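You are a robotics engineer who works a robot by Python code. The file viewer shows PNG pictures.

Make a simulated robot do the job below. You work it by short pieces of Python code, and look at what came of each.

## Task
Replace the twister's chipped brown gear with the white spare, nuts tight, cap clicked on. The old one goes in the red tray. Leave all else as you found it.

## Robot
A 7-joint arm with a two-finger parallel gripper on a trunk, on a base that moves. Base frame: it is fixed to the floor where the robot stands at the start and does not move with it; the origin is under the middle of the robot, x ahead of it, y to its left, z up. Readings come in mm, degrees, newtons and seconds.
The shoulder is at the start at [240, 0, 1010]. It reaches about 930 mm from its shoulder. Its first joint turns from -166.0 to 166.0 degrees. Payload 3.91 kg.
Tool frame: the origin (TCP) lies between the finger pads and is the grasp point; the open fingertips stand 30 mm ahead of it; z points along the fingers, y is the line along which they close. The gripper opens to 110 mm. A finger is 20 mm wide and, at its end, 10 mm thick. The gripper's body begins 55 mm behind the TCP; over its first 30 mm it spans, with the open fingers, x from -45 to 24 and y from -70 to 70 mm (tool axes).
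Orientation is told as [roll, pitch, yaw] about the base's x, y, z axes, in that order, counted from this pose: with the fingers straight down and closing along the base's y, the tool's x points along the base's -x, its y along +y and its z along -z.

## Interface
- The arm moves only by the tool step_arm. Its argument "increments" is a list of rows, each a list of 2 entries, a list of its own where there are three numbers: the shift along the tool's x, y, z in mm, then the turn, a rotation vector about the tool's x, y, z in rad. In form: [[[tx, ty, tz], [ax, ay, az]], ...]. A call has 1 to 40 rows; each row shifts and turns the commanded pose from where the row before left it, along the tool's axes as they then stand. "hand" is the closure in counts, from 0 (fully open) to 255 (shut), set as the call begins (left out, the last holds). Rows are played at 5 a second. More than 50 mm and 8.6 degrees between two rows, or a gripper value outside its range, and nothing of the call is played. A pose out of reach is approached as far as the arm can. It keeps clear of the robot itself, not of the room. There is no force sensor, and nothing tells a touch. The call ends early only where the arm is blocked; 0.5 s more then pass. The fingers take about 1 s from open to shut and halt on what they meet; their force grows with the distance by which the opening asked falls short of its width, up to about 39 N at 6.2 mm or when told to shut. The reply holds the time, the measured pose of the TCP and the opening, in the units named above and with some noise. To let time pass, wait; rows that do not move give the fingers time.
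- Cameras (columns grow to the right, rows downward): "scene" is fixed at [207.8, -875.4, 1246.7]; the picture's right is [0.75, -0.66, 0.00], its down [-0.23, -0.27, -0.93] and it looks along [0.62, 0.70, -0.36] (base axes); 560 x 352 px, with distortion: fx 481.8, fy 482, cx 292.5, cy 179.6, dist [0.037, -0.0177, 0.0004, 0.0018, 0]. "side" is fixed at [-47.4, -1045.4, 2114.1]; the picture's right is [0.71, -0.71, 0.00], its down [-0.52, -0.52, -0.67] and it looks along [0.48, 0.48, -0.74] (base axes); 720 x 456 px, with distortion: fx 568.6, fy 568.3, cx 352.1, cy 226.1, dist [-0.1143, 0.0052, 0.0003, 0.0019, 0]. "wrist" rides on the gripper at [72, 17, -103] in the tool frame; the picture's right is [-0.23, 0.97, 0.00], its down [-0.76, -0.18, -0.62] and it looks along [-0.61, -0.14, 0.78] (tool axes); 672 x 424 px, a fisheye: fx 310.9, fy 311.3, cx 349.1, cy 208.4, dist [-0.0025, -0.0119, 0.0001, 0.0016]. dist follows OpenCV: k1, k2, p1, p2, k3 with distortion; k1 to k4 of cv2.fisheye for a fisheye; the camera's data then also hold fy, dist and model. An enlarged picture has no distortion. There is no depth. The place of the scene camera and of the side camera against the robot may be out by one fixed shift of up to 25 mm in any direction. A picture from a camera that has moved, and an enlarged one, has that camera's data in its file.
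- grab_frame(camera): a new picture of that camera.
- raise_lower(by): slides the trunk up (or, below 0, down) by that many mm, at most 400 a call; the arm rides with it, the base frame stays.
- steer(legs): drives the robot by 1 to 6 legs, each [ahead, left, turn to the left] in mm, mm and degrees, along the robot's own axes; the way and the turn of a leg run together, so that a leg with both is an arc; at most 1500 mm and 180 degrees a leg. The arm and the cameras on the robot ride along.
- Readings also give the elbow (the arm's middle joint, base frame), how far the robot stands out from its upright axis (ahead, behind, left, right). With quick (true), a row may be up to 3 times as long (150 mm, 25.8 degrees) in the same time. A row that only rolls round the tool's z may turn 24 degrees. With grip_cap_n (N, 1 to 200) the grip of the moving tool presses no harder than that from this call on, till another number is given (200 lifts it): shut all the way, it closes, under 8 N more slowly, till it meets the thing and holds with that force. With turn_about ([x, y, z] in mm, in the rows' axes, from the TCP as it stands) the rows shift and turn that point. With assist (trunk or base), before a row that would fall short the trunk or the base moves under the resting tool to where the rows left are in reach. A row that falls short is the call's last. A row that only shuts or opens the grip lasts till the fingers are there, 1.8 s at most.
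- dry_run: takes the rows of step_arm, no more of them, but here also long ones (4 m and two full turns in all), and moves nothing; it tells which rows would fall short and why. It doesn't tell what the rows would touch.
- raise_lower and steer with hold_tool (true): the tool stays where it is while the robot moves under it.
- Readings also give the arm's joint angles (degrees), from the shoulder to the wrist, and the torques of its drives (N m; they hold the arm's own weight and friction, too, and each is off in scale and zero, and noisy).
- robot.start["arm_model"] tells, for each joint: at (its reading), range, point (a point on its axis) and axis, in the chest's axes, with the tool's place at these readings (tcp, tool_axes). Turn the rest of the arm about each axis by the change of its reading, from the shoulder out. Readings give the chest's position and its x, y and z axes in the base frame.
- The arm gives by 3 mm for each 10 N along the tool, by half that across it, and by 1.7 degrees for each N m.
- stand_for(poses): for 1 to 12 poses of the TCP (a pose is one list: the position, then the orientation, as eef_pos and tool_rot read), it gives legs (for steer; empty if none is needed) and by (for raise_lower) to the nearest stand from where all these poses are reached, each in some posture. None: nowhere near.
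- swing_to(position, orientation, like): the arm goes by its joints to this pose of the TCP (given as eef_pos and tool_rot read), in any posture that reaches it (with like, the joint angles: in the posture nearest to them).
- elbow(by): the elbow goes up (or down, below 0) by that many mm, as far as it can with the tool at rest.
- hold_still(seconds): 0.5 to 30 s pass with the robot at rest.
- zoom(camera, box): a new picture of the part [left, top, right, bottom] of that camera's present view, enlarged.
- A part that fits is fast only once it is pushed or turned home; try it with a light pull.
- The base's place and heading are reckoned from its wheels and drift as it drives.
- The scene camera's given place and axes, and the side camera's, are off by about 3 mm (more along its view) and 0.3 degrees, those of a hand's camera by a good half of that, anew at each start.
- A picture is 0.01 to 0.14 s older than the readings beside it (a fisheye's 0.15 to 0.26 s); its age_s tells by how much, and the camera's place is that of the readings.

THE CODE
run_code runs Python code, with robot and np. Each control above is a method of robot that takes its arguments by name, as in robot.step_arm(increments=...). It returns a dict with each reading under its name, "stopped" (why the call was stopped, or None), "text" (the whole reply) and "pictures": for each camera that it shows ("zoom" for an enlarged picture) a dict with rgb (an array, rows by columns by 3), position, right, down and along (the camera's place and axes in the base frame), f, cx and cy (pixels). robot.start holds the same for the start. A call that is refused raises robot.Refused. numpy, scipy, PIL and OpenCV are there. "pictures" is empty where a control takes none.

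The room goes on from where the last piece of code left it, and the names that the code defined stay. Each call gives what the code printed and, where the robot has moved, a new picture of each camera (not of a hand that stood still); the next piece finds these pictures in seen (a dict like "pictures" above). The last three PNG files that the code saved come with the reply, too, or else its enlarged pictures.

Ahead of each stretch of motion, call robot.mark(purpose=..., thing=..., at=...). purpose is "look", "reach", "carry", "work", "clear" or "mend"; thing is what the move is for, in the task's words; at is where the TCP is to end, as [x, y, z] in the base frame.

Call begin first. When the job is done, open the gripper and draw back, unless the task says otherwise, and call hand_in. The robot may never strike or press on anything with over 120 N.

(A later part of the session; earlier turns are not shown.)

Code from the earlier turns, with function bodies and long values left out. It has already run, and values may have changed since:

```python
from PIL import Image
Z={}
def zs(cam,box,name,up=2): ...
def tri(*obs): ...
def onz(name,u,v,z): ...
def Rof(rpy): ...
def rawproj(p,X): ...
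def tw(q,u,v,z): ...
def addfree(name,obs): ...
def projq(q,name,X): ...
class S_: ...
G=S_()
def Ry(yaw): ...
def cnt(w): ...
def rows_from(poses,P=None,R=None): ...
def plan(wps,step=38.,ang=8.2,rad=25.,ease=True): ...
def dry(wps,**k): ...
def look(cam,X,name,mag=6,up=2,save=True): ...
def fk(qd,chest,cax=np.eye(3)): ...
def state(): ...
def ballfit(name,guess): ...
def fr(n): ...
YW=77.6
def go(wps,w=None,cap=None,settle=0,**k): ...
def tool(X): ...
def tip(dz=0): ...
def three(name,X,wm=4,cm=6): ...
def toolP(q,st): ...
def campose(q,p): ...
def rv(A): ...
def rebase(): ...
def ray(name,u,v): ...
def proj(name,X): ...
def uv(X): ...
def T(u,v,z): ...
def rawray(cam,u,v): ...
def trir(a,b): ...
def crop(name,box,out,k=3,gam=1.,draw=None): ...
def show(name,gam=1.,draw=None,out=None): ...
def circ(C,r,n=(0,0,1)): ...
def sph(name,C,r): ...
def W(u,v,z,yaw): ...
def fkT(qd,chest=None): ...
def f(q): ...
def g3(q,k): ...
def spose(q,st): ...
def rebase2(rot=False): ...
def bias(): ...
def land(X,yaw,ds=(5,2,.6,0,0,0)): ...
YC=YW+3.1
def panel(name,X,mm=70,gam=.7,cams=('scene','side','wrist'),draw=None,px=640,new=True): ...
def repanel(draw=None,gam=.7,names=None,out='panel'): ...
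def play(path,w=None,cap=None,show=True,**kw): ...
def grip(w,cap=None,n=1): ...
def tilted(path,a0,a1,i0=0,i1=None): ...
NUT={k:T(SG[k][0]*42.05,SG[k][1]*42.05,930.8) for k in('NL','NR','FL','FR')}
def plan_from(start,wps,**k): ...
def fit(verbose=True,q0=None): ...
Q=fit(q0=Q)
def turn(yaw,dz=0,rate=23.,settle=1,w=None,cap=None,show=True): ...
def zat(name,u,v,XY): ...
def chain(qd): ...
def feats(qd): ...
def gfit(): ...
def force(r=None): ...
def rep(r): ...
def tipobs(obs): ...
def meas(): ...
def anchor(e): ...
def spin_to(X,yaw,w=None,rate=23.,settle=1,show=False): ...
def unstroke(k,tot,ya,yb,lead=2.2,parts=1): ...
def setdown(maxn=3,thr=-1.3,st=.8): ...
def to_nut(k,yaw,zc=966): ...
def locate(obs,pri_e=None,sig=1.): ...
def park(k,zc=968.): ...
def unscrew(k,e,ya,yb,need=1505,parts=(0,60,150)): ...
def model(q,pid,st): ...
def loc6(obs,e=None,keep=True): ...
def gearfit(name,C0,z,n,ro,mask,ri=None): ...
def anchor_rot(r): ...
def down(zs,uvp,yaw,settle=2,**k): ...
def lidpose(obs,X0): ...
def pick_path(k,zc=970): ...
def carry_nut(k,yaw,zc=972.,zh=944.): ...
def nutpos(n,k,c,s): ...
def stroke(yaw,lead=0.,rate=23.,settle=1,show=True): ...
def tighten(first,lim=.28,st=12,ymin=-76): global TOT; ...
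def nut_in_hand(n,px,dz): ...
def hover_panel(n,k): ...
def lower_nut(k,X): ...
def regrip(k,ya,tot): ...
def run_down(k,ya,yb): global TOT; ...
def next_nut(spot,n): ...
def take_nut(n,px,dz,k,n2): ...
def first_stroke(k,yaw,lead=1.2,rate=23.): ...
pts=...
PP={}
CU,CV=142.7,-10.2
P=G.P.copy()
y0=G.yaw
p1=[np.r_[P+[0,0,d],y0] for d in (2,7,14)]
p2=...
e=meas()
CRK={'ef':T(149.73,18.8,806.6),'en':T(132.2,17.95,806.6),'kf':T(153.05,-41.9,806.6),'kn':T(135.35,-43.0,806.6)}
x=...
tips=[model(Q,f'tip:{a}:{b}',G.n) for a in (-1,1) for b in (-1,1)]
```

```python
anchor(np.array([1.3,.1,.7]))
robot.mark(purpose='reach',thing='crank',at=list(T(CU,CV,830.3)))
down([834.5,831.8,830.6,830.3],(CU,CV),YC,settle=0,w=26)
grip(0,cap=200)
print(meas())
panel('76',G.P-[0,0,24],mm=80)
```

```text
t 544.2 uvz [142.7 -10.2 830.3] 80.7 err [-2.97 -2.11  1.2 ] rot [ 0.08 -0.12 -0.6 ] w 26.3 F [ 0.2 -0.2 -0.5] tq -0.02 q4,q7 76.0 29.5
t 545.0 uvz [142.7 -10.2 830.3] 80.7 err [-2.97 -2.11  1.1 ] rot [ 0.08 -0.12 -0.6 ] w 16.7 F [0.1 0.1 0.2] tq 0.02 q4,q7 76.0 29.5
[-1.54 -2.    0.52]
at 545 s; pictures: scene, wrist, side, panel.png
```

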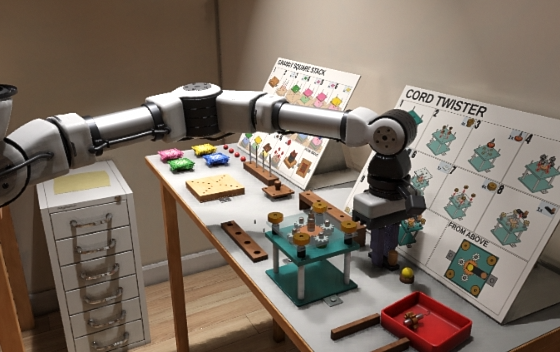

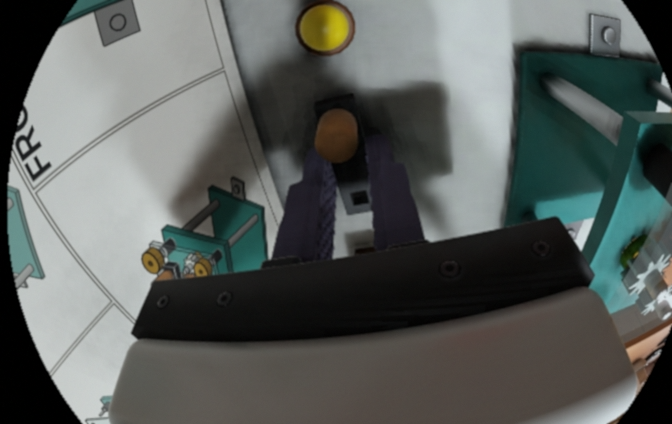

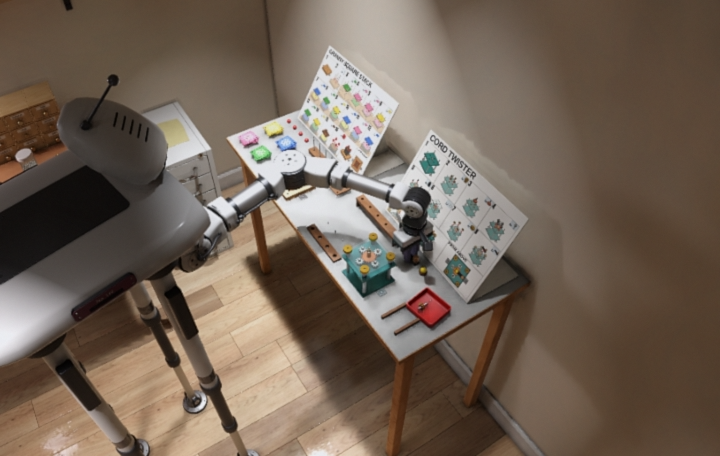

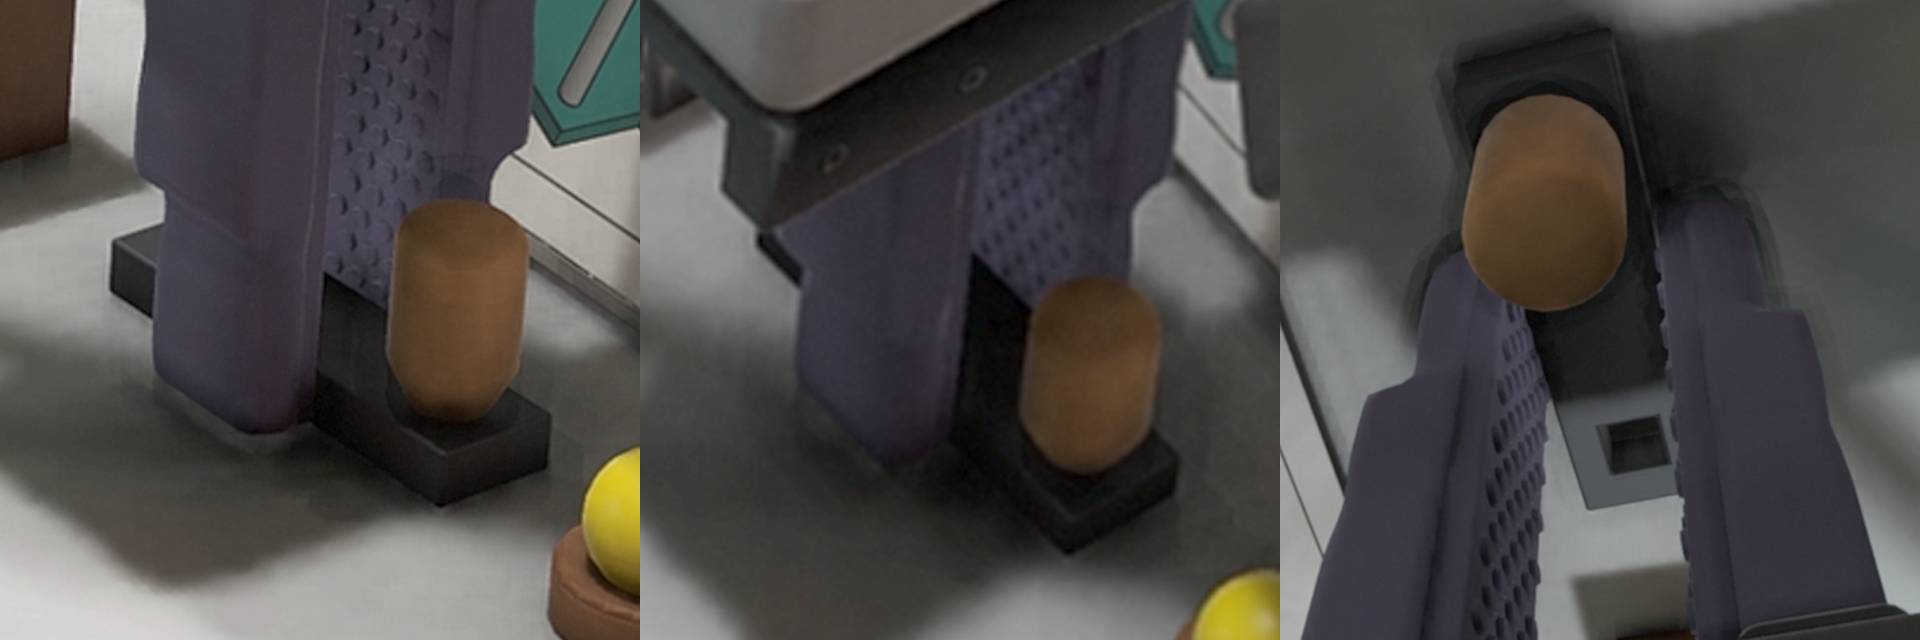

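```python
Rt=spose(Q,G.n)[1];Pt=toolP(Q,G.n)
hc=[Rt.T@(onz('w76',x-1280,y,806.6)-Pt) for x,y in ((1596,425),(1660,415),(1672,464),(1609,474))]
print(np.round(hc,2));HOLE=np.mean(hc,0);print(HOLE)
print('end corner',Rt.T@(onz('w76',1588-1280,510,806.6)-Pt), 'knob corners',Rt.T@(onz('w76',1454-1280,86,806.6)-Pt),Rt.T@(onz('w76',1614-1280,52,806.6)-Pt))
YK=80.0
off=Ry(YK)@HOLE;XK=T(0,0,0)-off*[1,1,0];print(uv(XK))
robot.mark(purpose='carry',thing='crank',at=[XK[0],XK[1],944.8])
P=G.P.copy();y0=G.yaw
p1=[np.r_[P+[0,0,d],y0] for d in (2,7,18)]
p2=plan_from(p1[-1],[(P[0],P[1],975,YK),(XK[0],XK[1],975,YK),(XK[0],XK[1],966,YK)],rad=24)[:-1]+land(np.r_[XK[:2],963],YK,(1.5,.4,0,0,0))
print(np.array([np.r_[uv(x[:3]),x[3]] for x in p1+p2]).round(1))
play(p1+p2);e=meas();print(e)
panel('77',T(0,-5,930),mm=70)
```

```text
[[-15.66  -4.11  23.69]
 [-16.     4.52  23.7 ]
 [-24.42   4.54  23.7 ]
 [-24.15  -4.23  23.69]]
[-20.06   0.18  23.69]
end corner [-29.78  -8.53  23.68] knob corners [32.2  -8.93 23.7 ] [31.81  8.86 23.72]
[  1.03 -20.03   0.  ]
[[142.7 -10.2 832.3  80.7]
 [142.7 -10.2 837.3  80.7]
 [142.7 -10.2 848.3  80.7]
 [142.7 -10.2 861.2  80.6]
 [142.7 -10.2 886.9  80.5]
 [142.7 -10.2 923.7  80.3]
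 [141.4 -10.3 960.4  80.1]
 [111.3 -12.4 975.   80. ]
 [ 74.6 -14.9 975.   80. ]
 [ 37.9 -17.5 975.   80. ]
 [ 12.2 -19.3 974.6  80. ]
 [  1.  -20.  970.4  80. ]
 [  1.  -20.  964.5  80. ]
 [  1.  -20.  963.4  80. ]
 [  1.  -20.  963.   80. ]
 [  1.  -20.  963.   80. ]
 [  1.  -20.  963.   80. ]]
t 548.5 uvz [  1.03 -20.03 963.  ] 80.0 err [-0.6  -0.11  0.5 ] rot [-0.05 -0.3  -0.5 ] w 16.7 F [-0.1  0.2  0.5] tq 0.02 q4,q7 102.0 9.9
[-1.05 -0.06  0.72]
at 549 s; pictures: scene, wrist, side, panel.png
```

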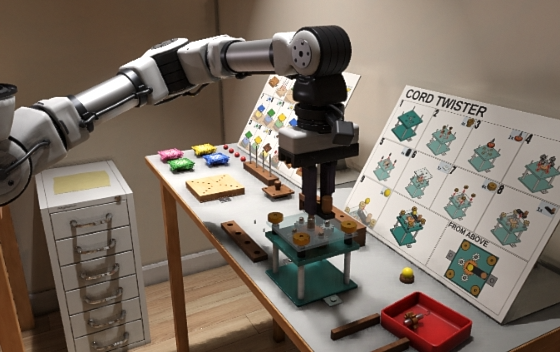

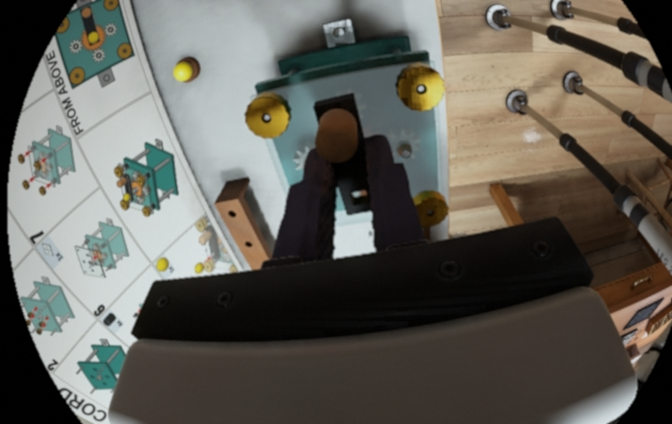

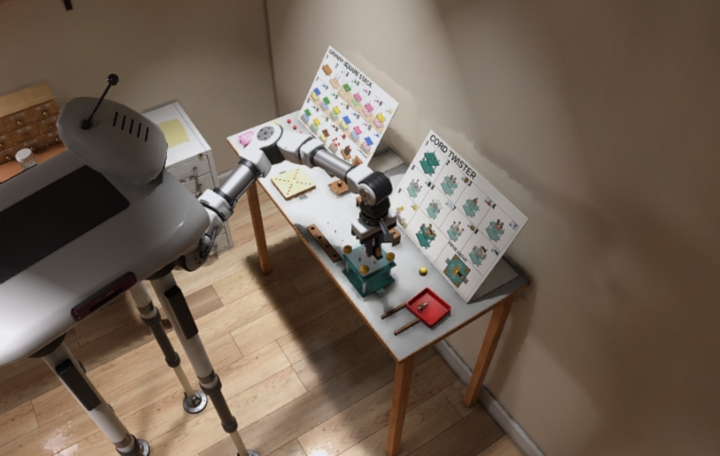

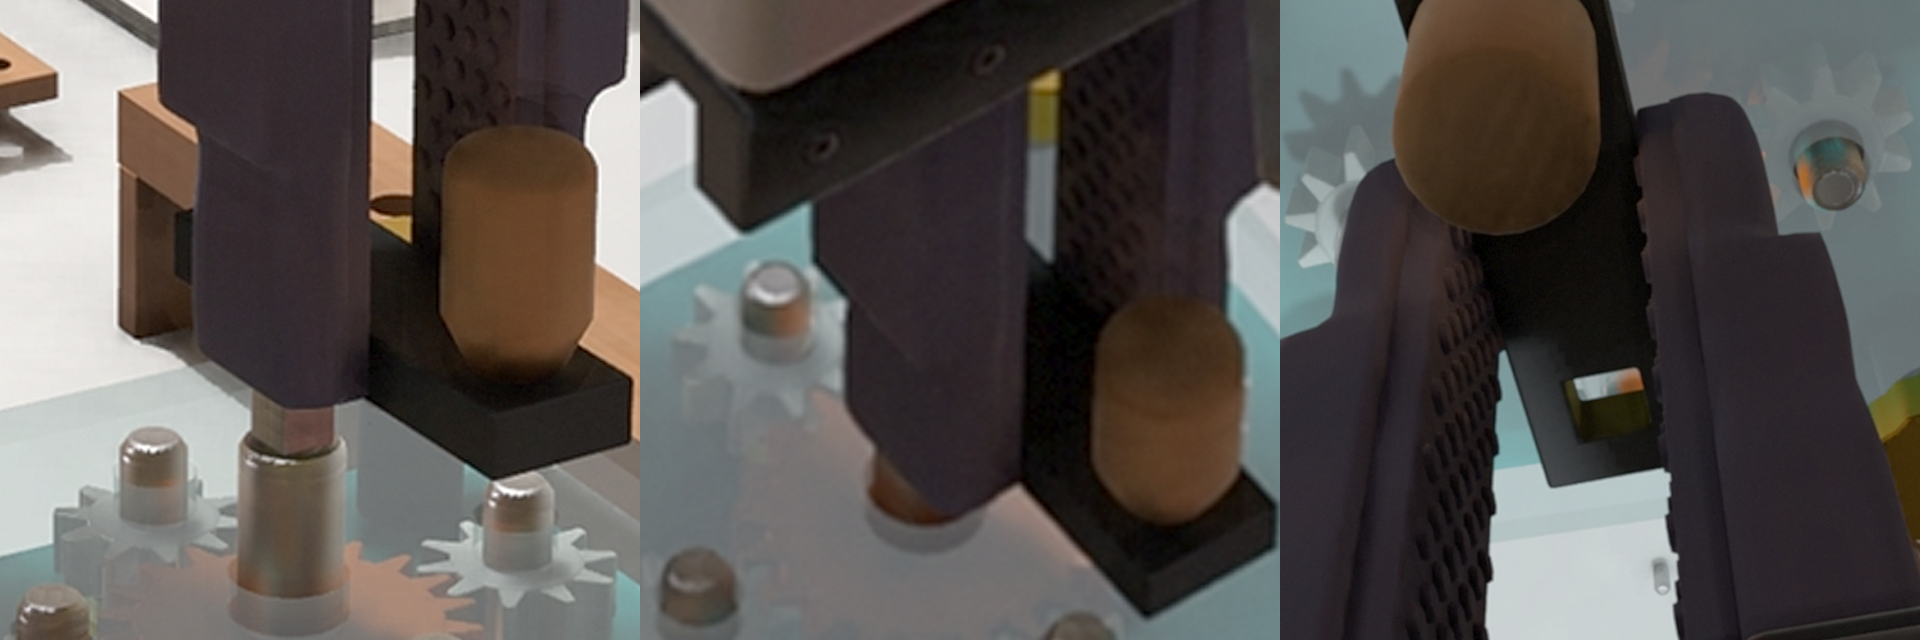

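```python
look('wrist',np.r_[NUT['NR'][:2],910.5],'w77a',mag=6,up=1,save=False)
look('wrist',np.r_[NUT['FR'][:2],910.5],'w77b',mag=6,up=1,save=False)
def side_by(names,draw=None,out='panel',gam=.6): repanel(draw=draw,gam=gam,names=names,out=out)
side_by(['w77a','w77b'],draw=[([np.r_[NUT[k][:2],910.5]],(255,0,0)) for k in ('NR','FR')],out='p77')
print(Z['w77a']['rgb'].shape,proj('w77a',np.r_[NUT['NR'][:2],910.5]),proj('w77b',np.r_[NUT['FR'][:2],910.5]))
for n,c,s in (('kn_bot',(493,479),(1150,617)),('kn_top',(493,412),(1151,578)),('kf_top',(631,378),(1274,505)),('kf_bot',(629,441),(1273,545))):
    X,res=tri(('c77',*c),('s77',s[0]-640,s[1]));print(n,uv(X),res)
repanel(gam=.4,names=['c77','s77','w77'])
```

```text
(672, 672, 3) [339.65 406.49] [417.28 392.64]
kn_bot [ -7.13 -51.73 931.89] [0.3, 0.3]
kn_top [ -7.95 -52.68 940.06] [0.3, 0.3]
kf_top [  9.47 -51.29 939.44] [0.1, 0.1]
kf_bot [  9.85 -50.9  931.98] [0.0, 0.0]
at 549 s; pictures: p77.png, panel.png
```

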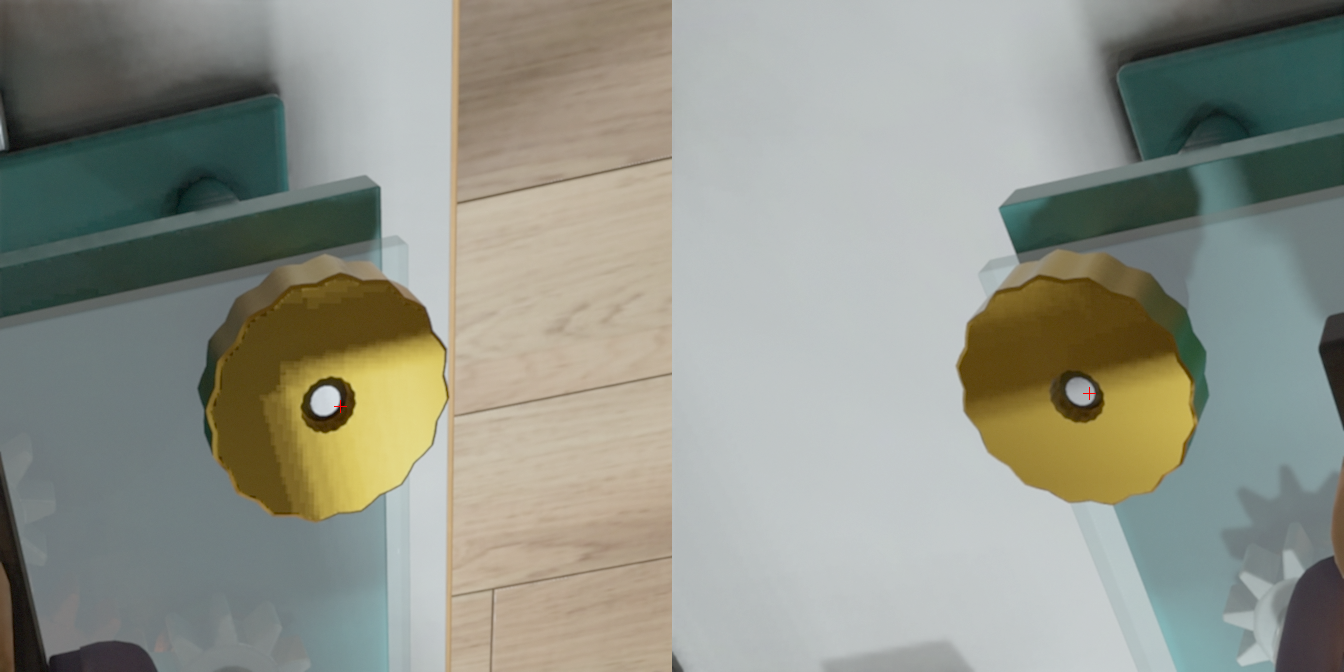

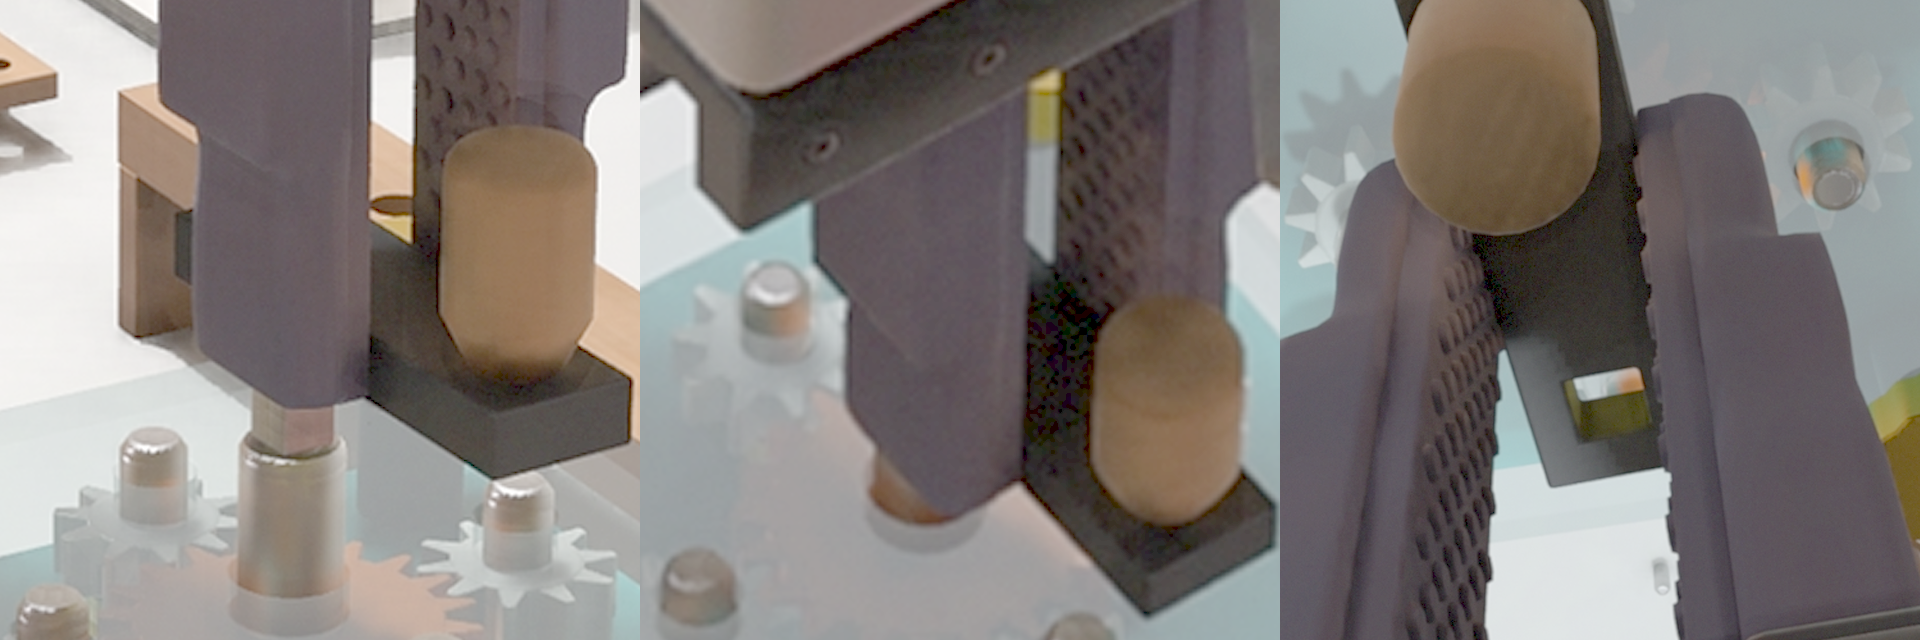

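```python
x=loc6([('w77a',328,404,'nut:NR'),('w77b',1077-672,396,'nut:FR'),('w77',1837-1280,186,T(-30,0,901.3))],e=e,keep=False)
Pt,Rt=spose(Q,G.n)
hc=[Rt.T@(onz('w77',a-1280,b,Pt[2]-23.7)-Pt) for a,b in ((1563,379),(1641,367),(1654,428),(1579,443))]
print(np.round(hc,2),np.mean(hc,0))
H=Pt+Rt@np.mean(hc,0);print('hole',uv(H),'knob end',uv(Pt+Rt@[32,0,23.7]))
err=H-T(0,0,G.P[2]-23.7);print(err)
```

```text
hand offset [-1.3   0.43 -0.36 -0.06 -0.21 -0.56] res [ 0.5 -0.4  0.6  0.3 -3.6  0. ]
[[-15.61  -3.91  23.71]
 [-15.94   4.37  23.68]
 [-24.14   4.18  23.68]
 [-24.34  -4.14  23.71]] [-20.01   0.12  23.69]
hole [ -1.02   0.1  938.94] knob end [  0.8  -51.88 938.95]
[-0.97  0.32 -0.36]
at 549 s; pictures: none, as the robot has not moved
```

```python
anchor(np.array([-.85,.35,-.1]))
robot.mark(purpose='carry',thing='crank',at=[XK[0],XK[1],944.8])
play([np.r_[XK[:2],z,YK] for z in (962.6,961.6,960,957.5,955,953.8,953.5,953.5,953.5)])
print(meas())
panel('78',T(0,0,929),mm=40,gam=.45,draw=[([T(0,0,929.4)],(255,0,0))])
```

```text
t 550.4 uvz [  1.03 -20.03 953.5 ] 80.0 err [-0.   -1.61 -0.3 ] rot [-0.05 -0.3  -0.5 ] w 16.7 F [-0.1  0.1  0.8] tq 0.01 q4,q7 102.4 9.8
[ 0.25 -0.96  0.38]
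at 550 s; pictures: scene, wrist, side, panel.png
```

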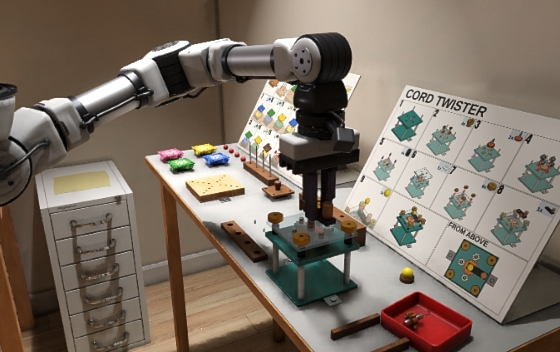

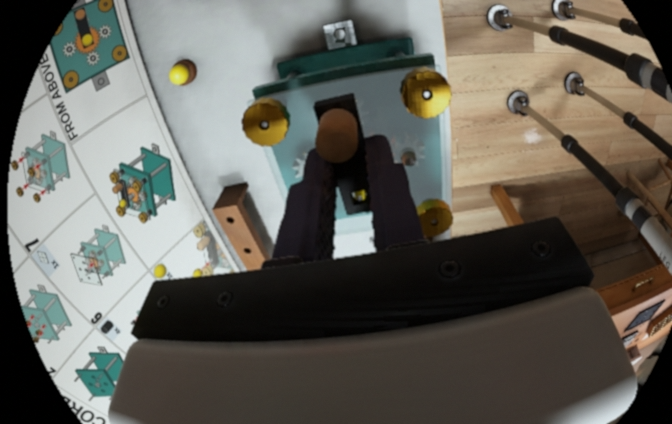

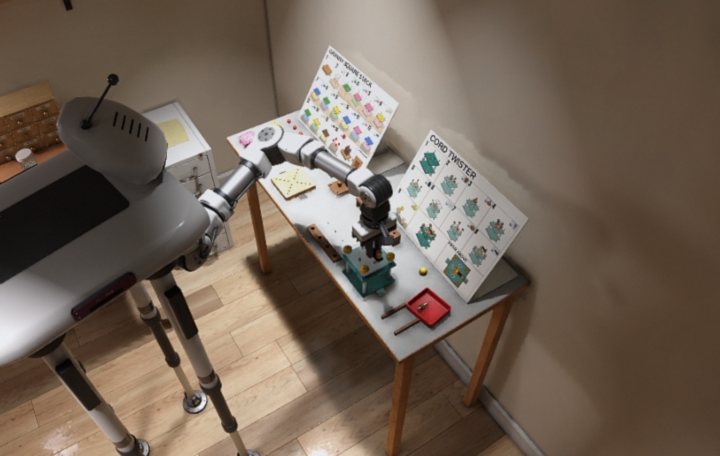

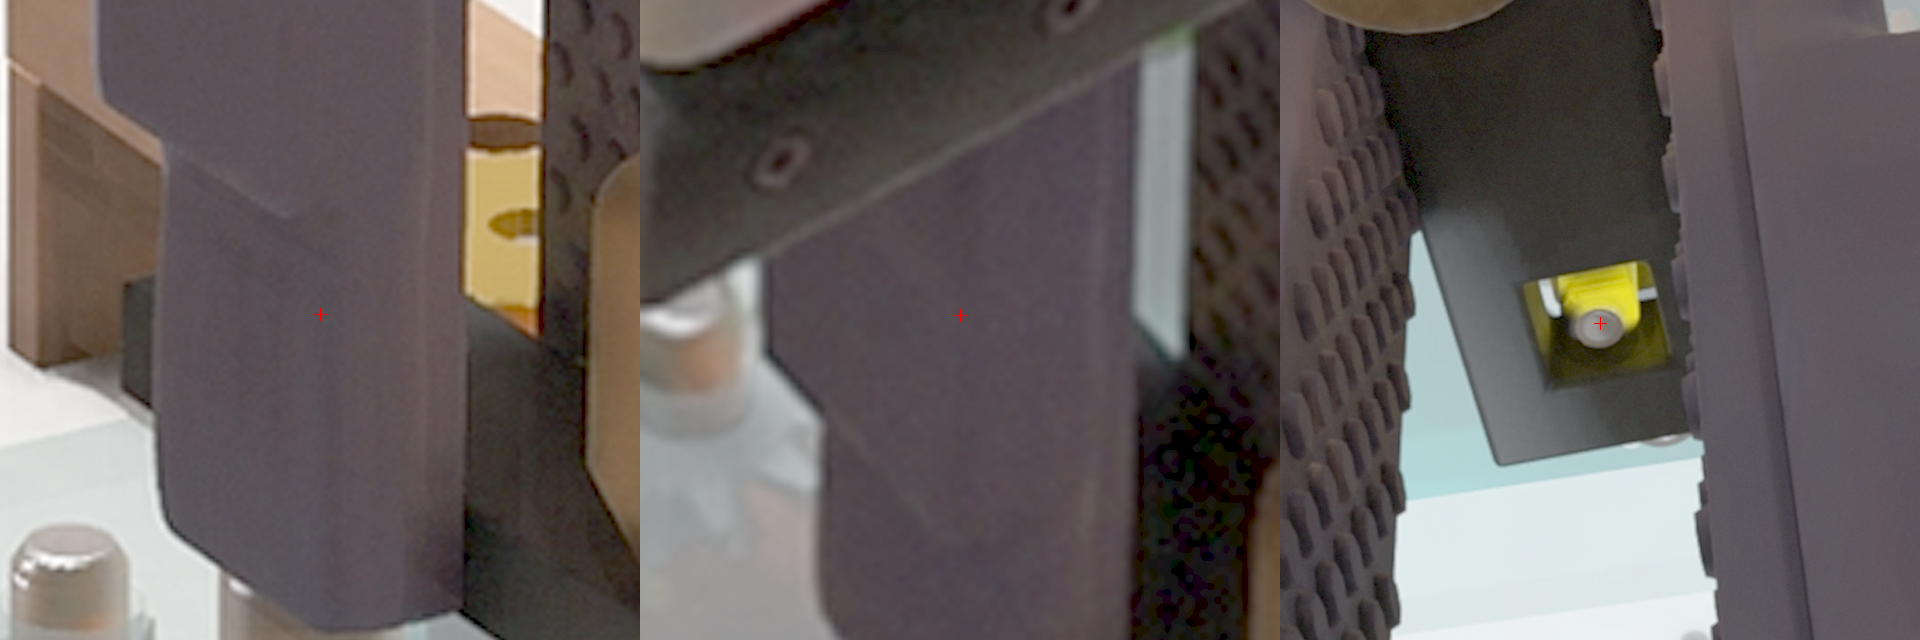

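```python
anchor(np.array([-.05,-.2,0]))
play([np.r_[XK[:2],z,YK] for z in (952.7,951.7,950.3,948.5,946.7,945.5,945,945)])
print(meas())
panel('79',T(0,-8,920),mm=70,gam=.5,draw=[([T(0,0,929.4)],(255,0,0))])
```

```text
t 552.1 uvz [  1.03 -20.03 945.  ] 80.0 err [-0.2  -0.61  0.8 ] rot [-0.05 -0.3  -0.5 ] w 16.7 F [-0.  -0.3 -0.2] tq -0.03 q4,q7 103.1 9.6
[-0.43 -0.67  0.47]
at 552 s; pictures: scene, wrist, side, panel.png
```

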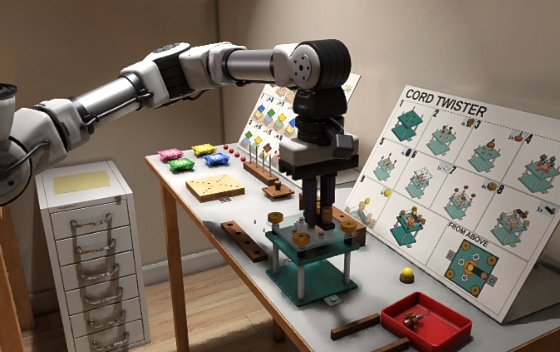

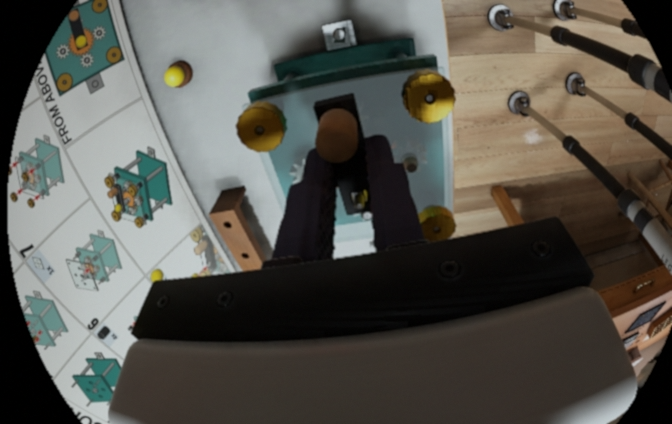

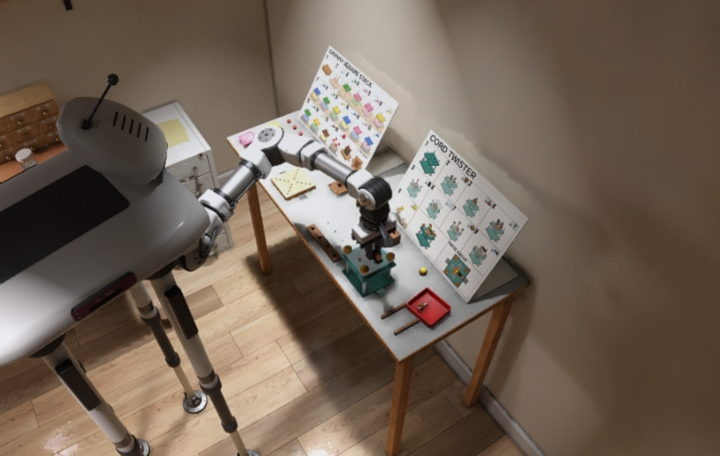

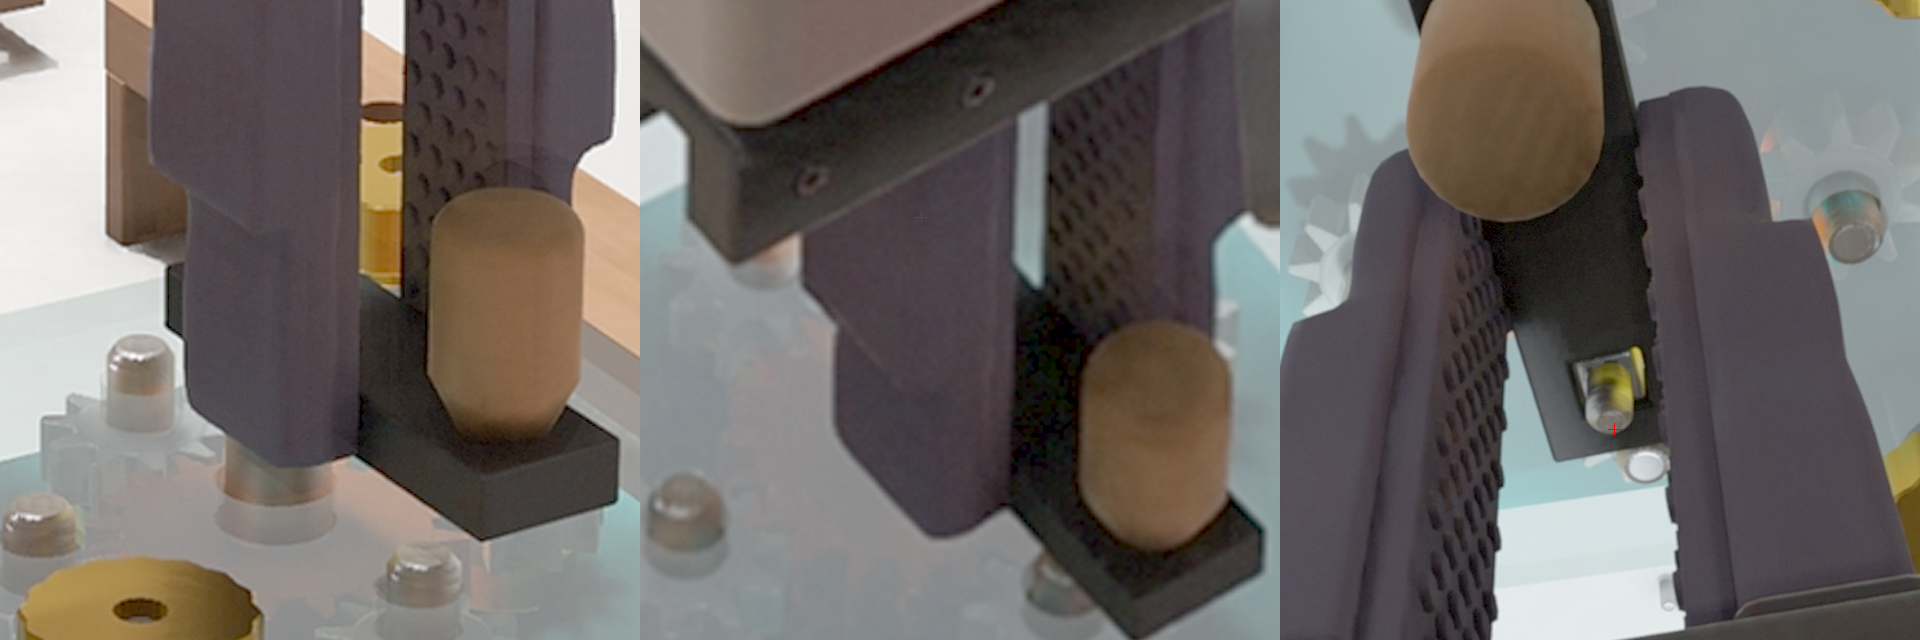

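```python
for n,c,s in (('kn_top',(483,472),(1139,601)),('kf_top',(619,438),(1264,529)),('kf_bot',(617,501),(1262,568))):
    X,res=tri(('c79',*c),('s79',s[0]-640,s[1]));print(n,uv(X),res)
setdown(maxn=2,thr=-1.3,st=.8)
panel('80',T(0,-8,920),mm=70,gam=.5,draw=[([T(0,0,929.4)],(255,0,0))])
```

```text
kn_top [ -6.95 -52.34 922.25] [0.2, 0.2]
kf_top [ 10.55 -51.03 921.46] [0.0, 0.0]
kf_bot [ 11.06 -50.38 913.71] [0.1, 0.1]
t 552.6 uvz [  1.03 -20.03 944.2 ] 80.0 err [-0.4  -0.71  1.1 ] rot [-0.05 -0.3  -0.5 ] w 16.7 F [ 0.  -0.1 -0.7] tq 0.01 q4,q7 103.1 9.6
t 553.1 uvz [  1.03 -20.03 943.4 ] 80.0 err [-0.9  -0.31  0.6 ] rot [-0.05 -0.3  -0.6 ] w 16.7 F [-0.2  0.  -2.4] tq 0.01 q4,q7 103.1 9.6
at 553 s; pictures: scene, wrist, side, panel.png
```

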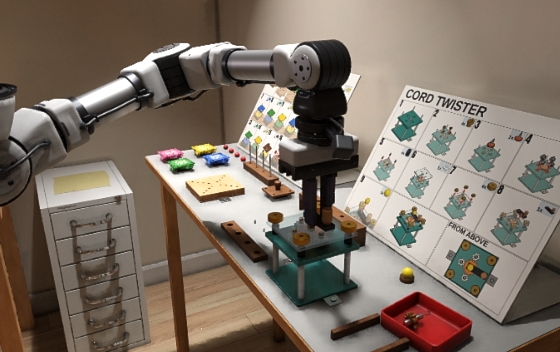

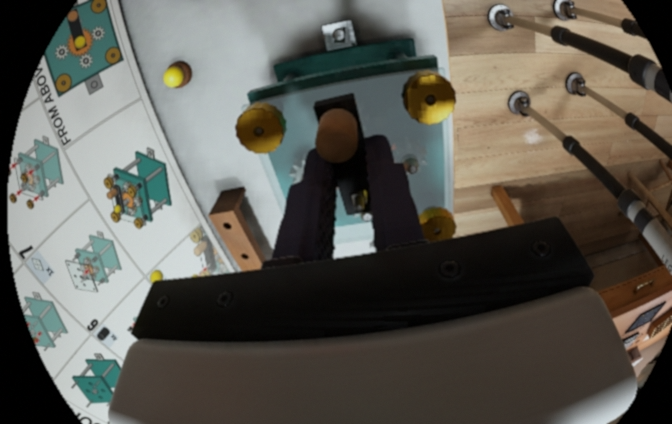

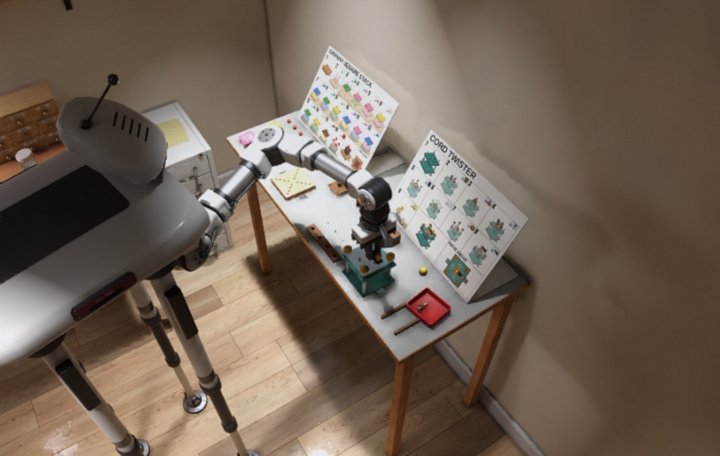

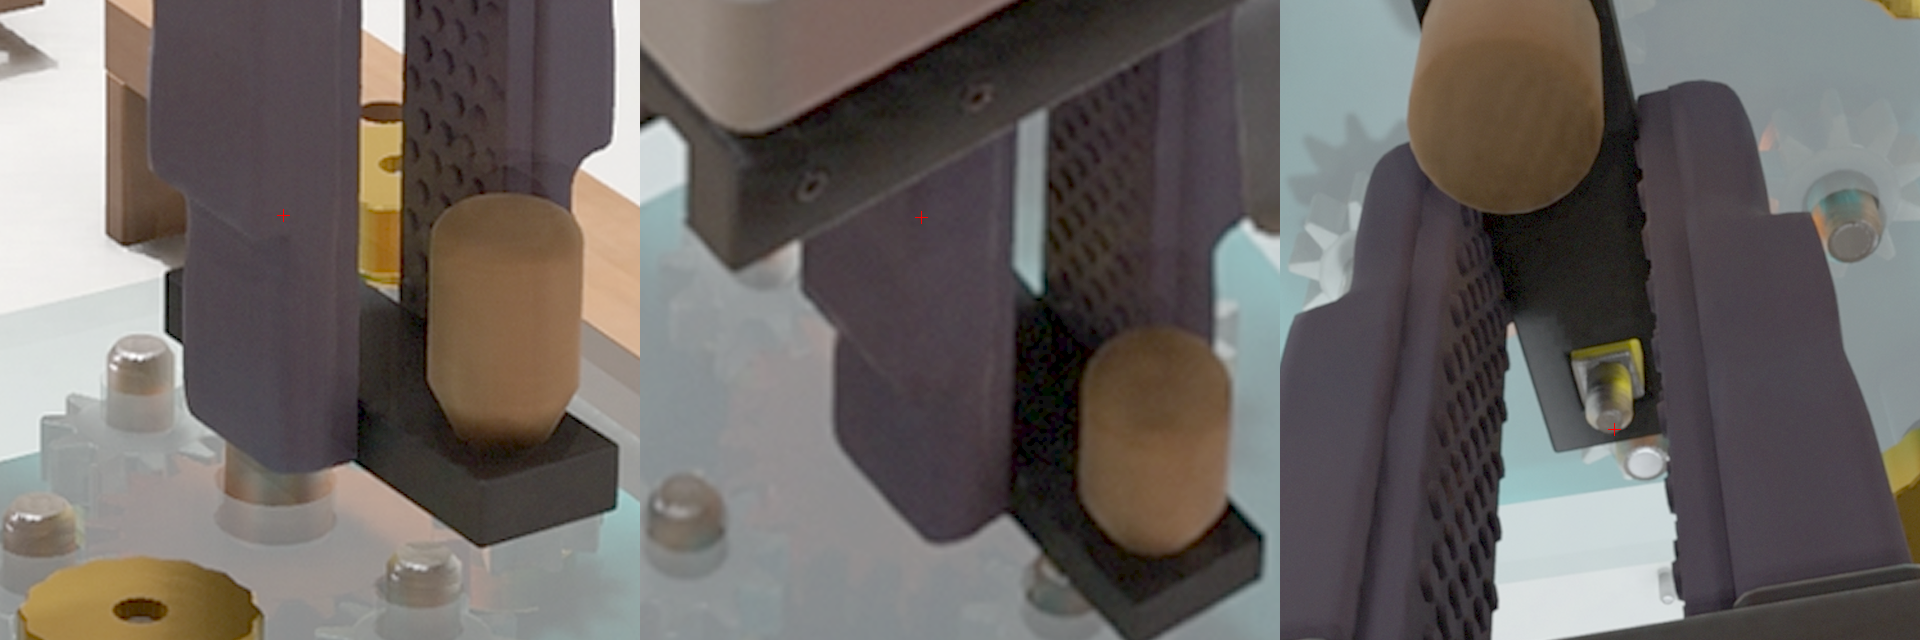

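```python
panel('81',T(139.5,-75.6,814.3),mm=40,gam=.7,draw=[([T(139.5,-75.6,814.3)],(255,0,0))])
```

```text
at 553 s; pictures: panel.png
```

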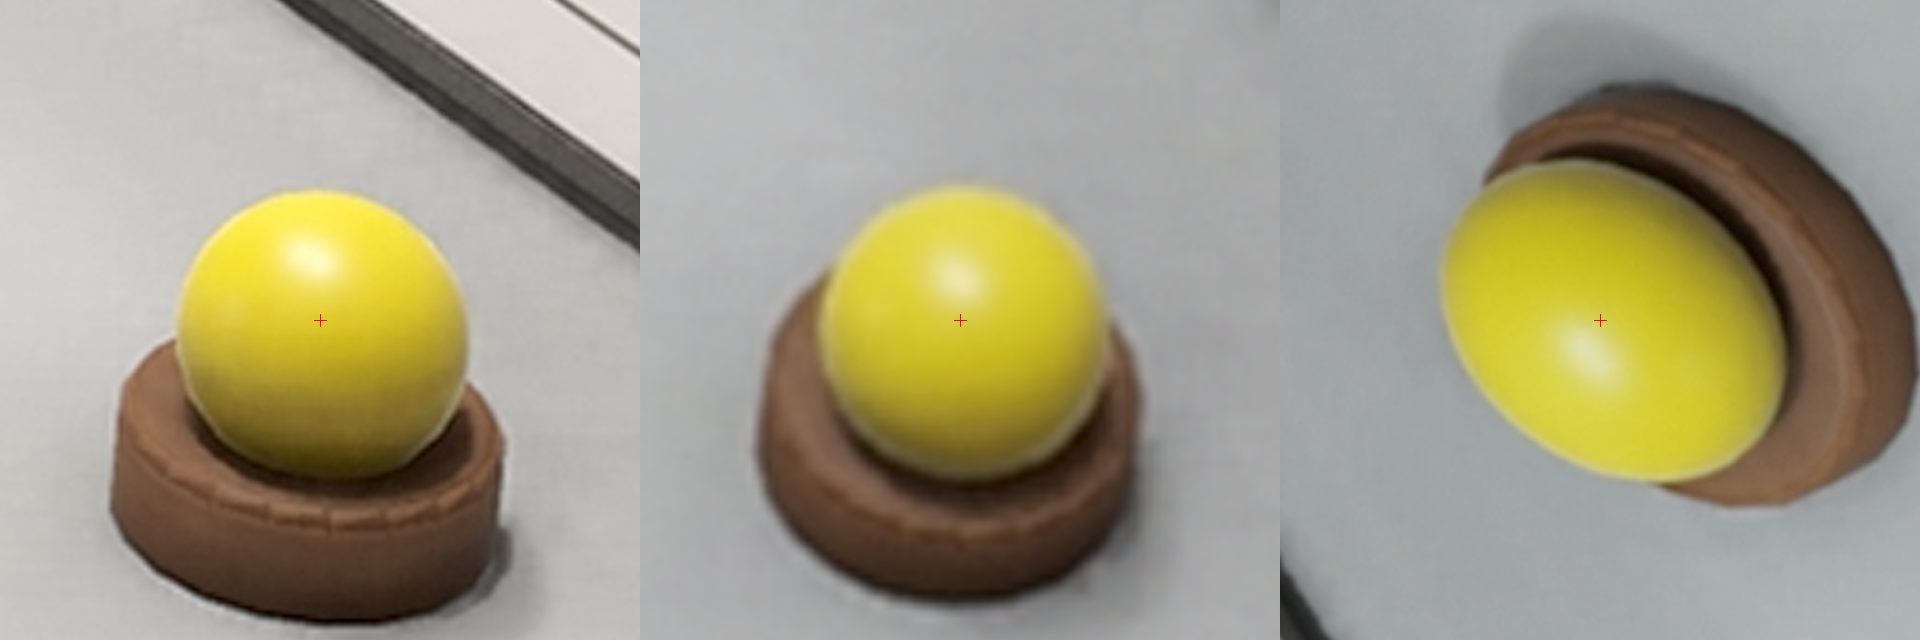

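```python
a=ballfit('c81',(323,335,145));b=ballfit('s81',(323,332,146));print(a,b)
B,res=tri(('c81',*a[:2]),('s81',*b[:2]));print(B,uv(B),res,a[2]*np.linalg.norm(B-campose(Q,Z['c81'])[0]))
robot.mark(purpose='clear',thing='crank',at=list(G.P+[0,0,30]))
play([G.last],w=30,show=False);e=meas();print('free',e);anchor(e*[.3,.3,.6])
XB=B+[0,0,25.3]
robot.mark(purpose='reach',thing='cap',at=list(XB))
P=G.P.copy();y0=G.yaw
p1=[np.r_[P+[0,0,d],y0] for d in (2,8,20)]
p2=plan_from(p1[-1],[(P[0],P[1],990,y0),(XB[0],XB[1],985,YW),(XB[0],XB[1],XB[2]+14,YW)],rad=22)[:-1]+land(XB+[0,0,4],YW,(4.5,1.6,.4,0,0,0))
print(np.array([np.r_[uv(x[:3]),x[3]] for x in p1+p2]).round(1))
r=robot.dry_run(increments=rows_from([(x[:3],Ry(x[3])) for x in p1+p2]));print(r['text'])
panel('82',T(0,-15,925),mm=90,gam=.55)
```

```text
(np.float64(322.3213617521392), np.float64(332.3981135275776), np.float64(0.010547596579927095), 111, np.float64(1.3743921809059105)) (np.float64(324.4035349812061), np.float64(338.119377053029), np.float64(0.005602190664983038), 120, np.float64(4.347001934061579))
[ 807.49 -469.99  814.07] [138.93 -76.66 814.07] [0.1, 0.1] 8.736580855175468
free [-0.38  0.92  0.89]
[[  0.9 -19.8 945.9  80. ]
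 [  0.9 -19.8 951.9  80. ]
 [  0.9 -19.8 963.9  80. ]
 [  0.9 -19.8 976.4  80. ]
 [ 17.  -26.4 989.3  79.7]
 [ 49.9 -40.  988.2  79.1]
 [ 82.9 -53.6 987.   78.6]
 [115.8 -67.1 985.8  78. ]
 [138.7 -76.6 966.3  77.6]
 [138.9 -76.7 930.7  77.6]
 [138.9 -76.7 895.1  77.6]
 [138.9 -76.7 870.1  77.6]
 [138.9 -76.7 857.7  77.6]
 [138.9 -76.7 847.9  77.6]
 [138.9 -76.7 845.   77.6]
 [138.9 -76.7 843.8  77.6]
 [138.9 -76.7 843.4  77.6]
 [138.9 -76.7 843.4  77.6]
 [138.9 -76.7 843.4  77.6]]
every row is in reach
at 554 s; pictures: scene, wrist, side, panel.png
```

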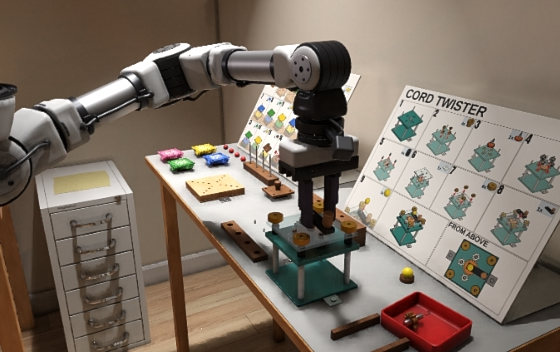

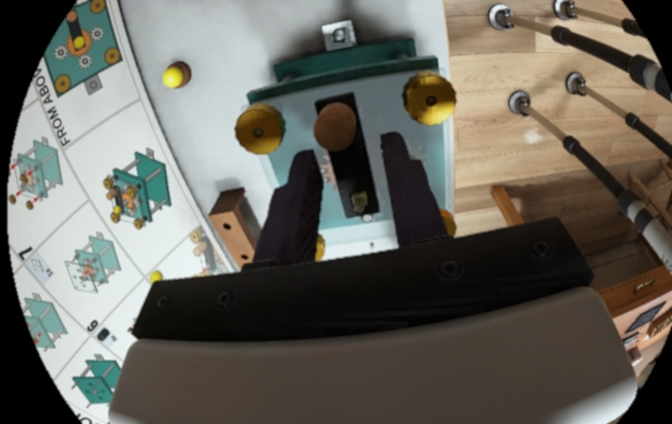

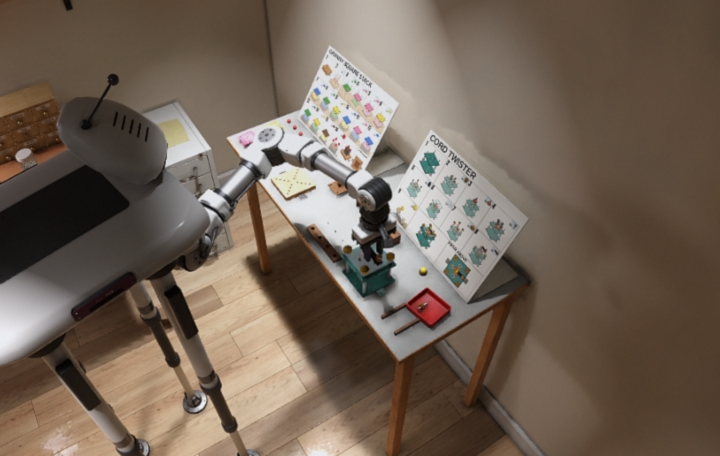

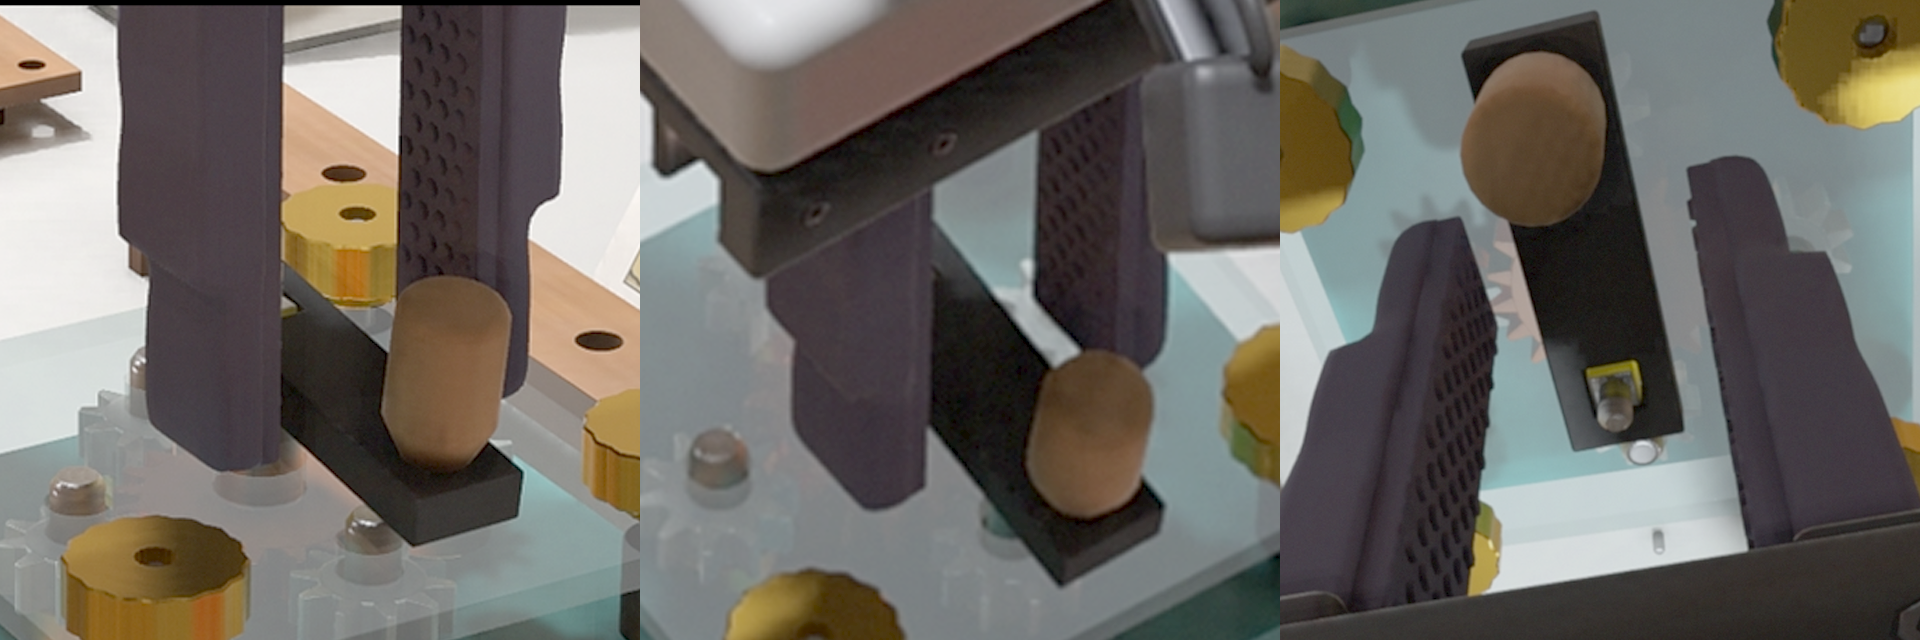

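```python
for n,c,s in (('kn_top',(416,500),(1062,551)),('kf_top',(522,471),(1163,504)),('kn_bot',(415,546),(1062,587))):
    X,res=tri(('c82',*c),('s82',s[0]-640,s[1]));print(n,uv(X),res)
robot.mark(purpose='reach',thing='cap',at=list(XB))
play(p1+p2);e=meas();print(e)
panel('83',B,mm=50,gam=.6)
Image.open('panel.png').save('p83.png')
panel('84',T(0,-10,921),mm=80,gam=.55,cams=('scene','side'))
```

```text
kn_top [ -5.73 -49.57 913.36] [0.0, 0.0]
kf_top [ 10.39 -51.03 914.48] [0.1, 0.1]
kn_bot [ -6.47 -50.88 907.18] [0.0, 0.0]
t 557.8 uvz [138.93 -76.66 843.37] 77.6 err [ 0.52 -0.32  0.93] rot [-0.1   0.02 -0.5 ] w 30.9 F [-0.1  0.2  0.4] tq 0.01 q4,q7 68.3 30.6
[ 0.62 -1.08  1.28]
at 558 s; pictures: scene, wrist, side, p83.png, panel.png
```

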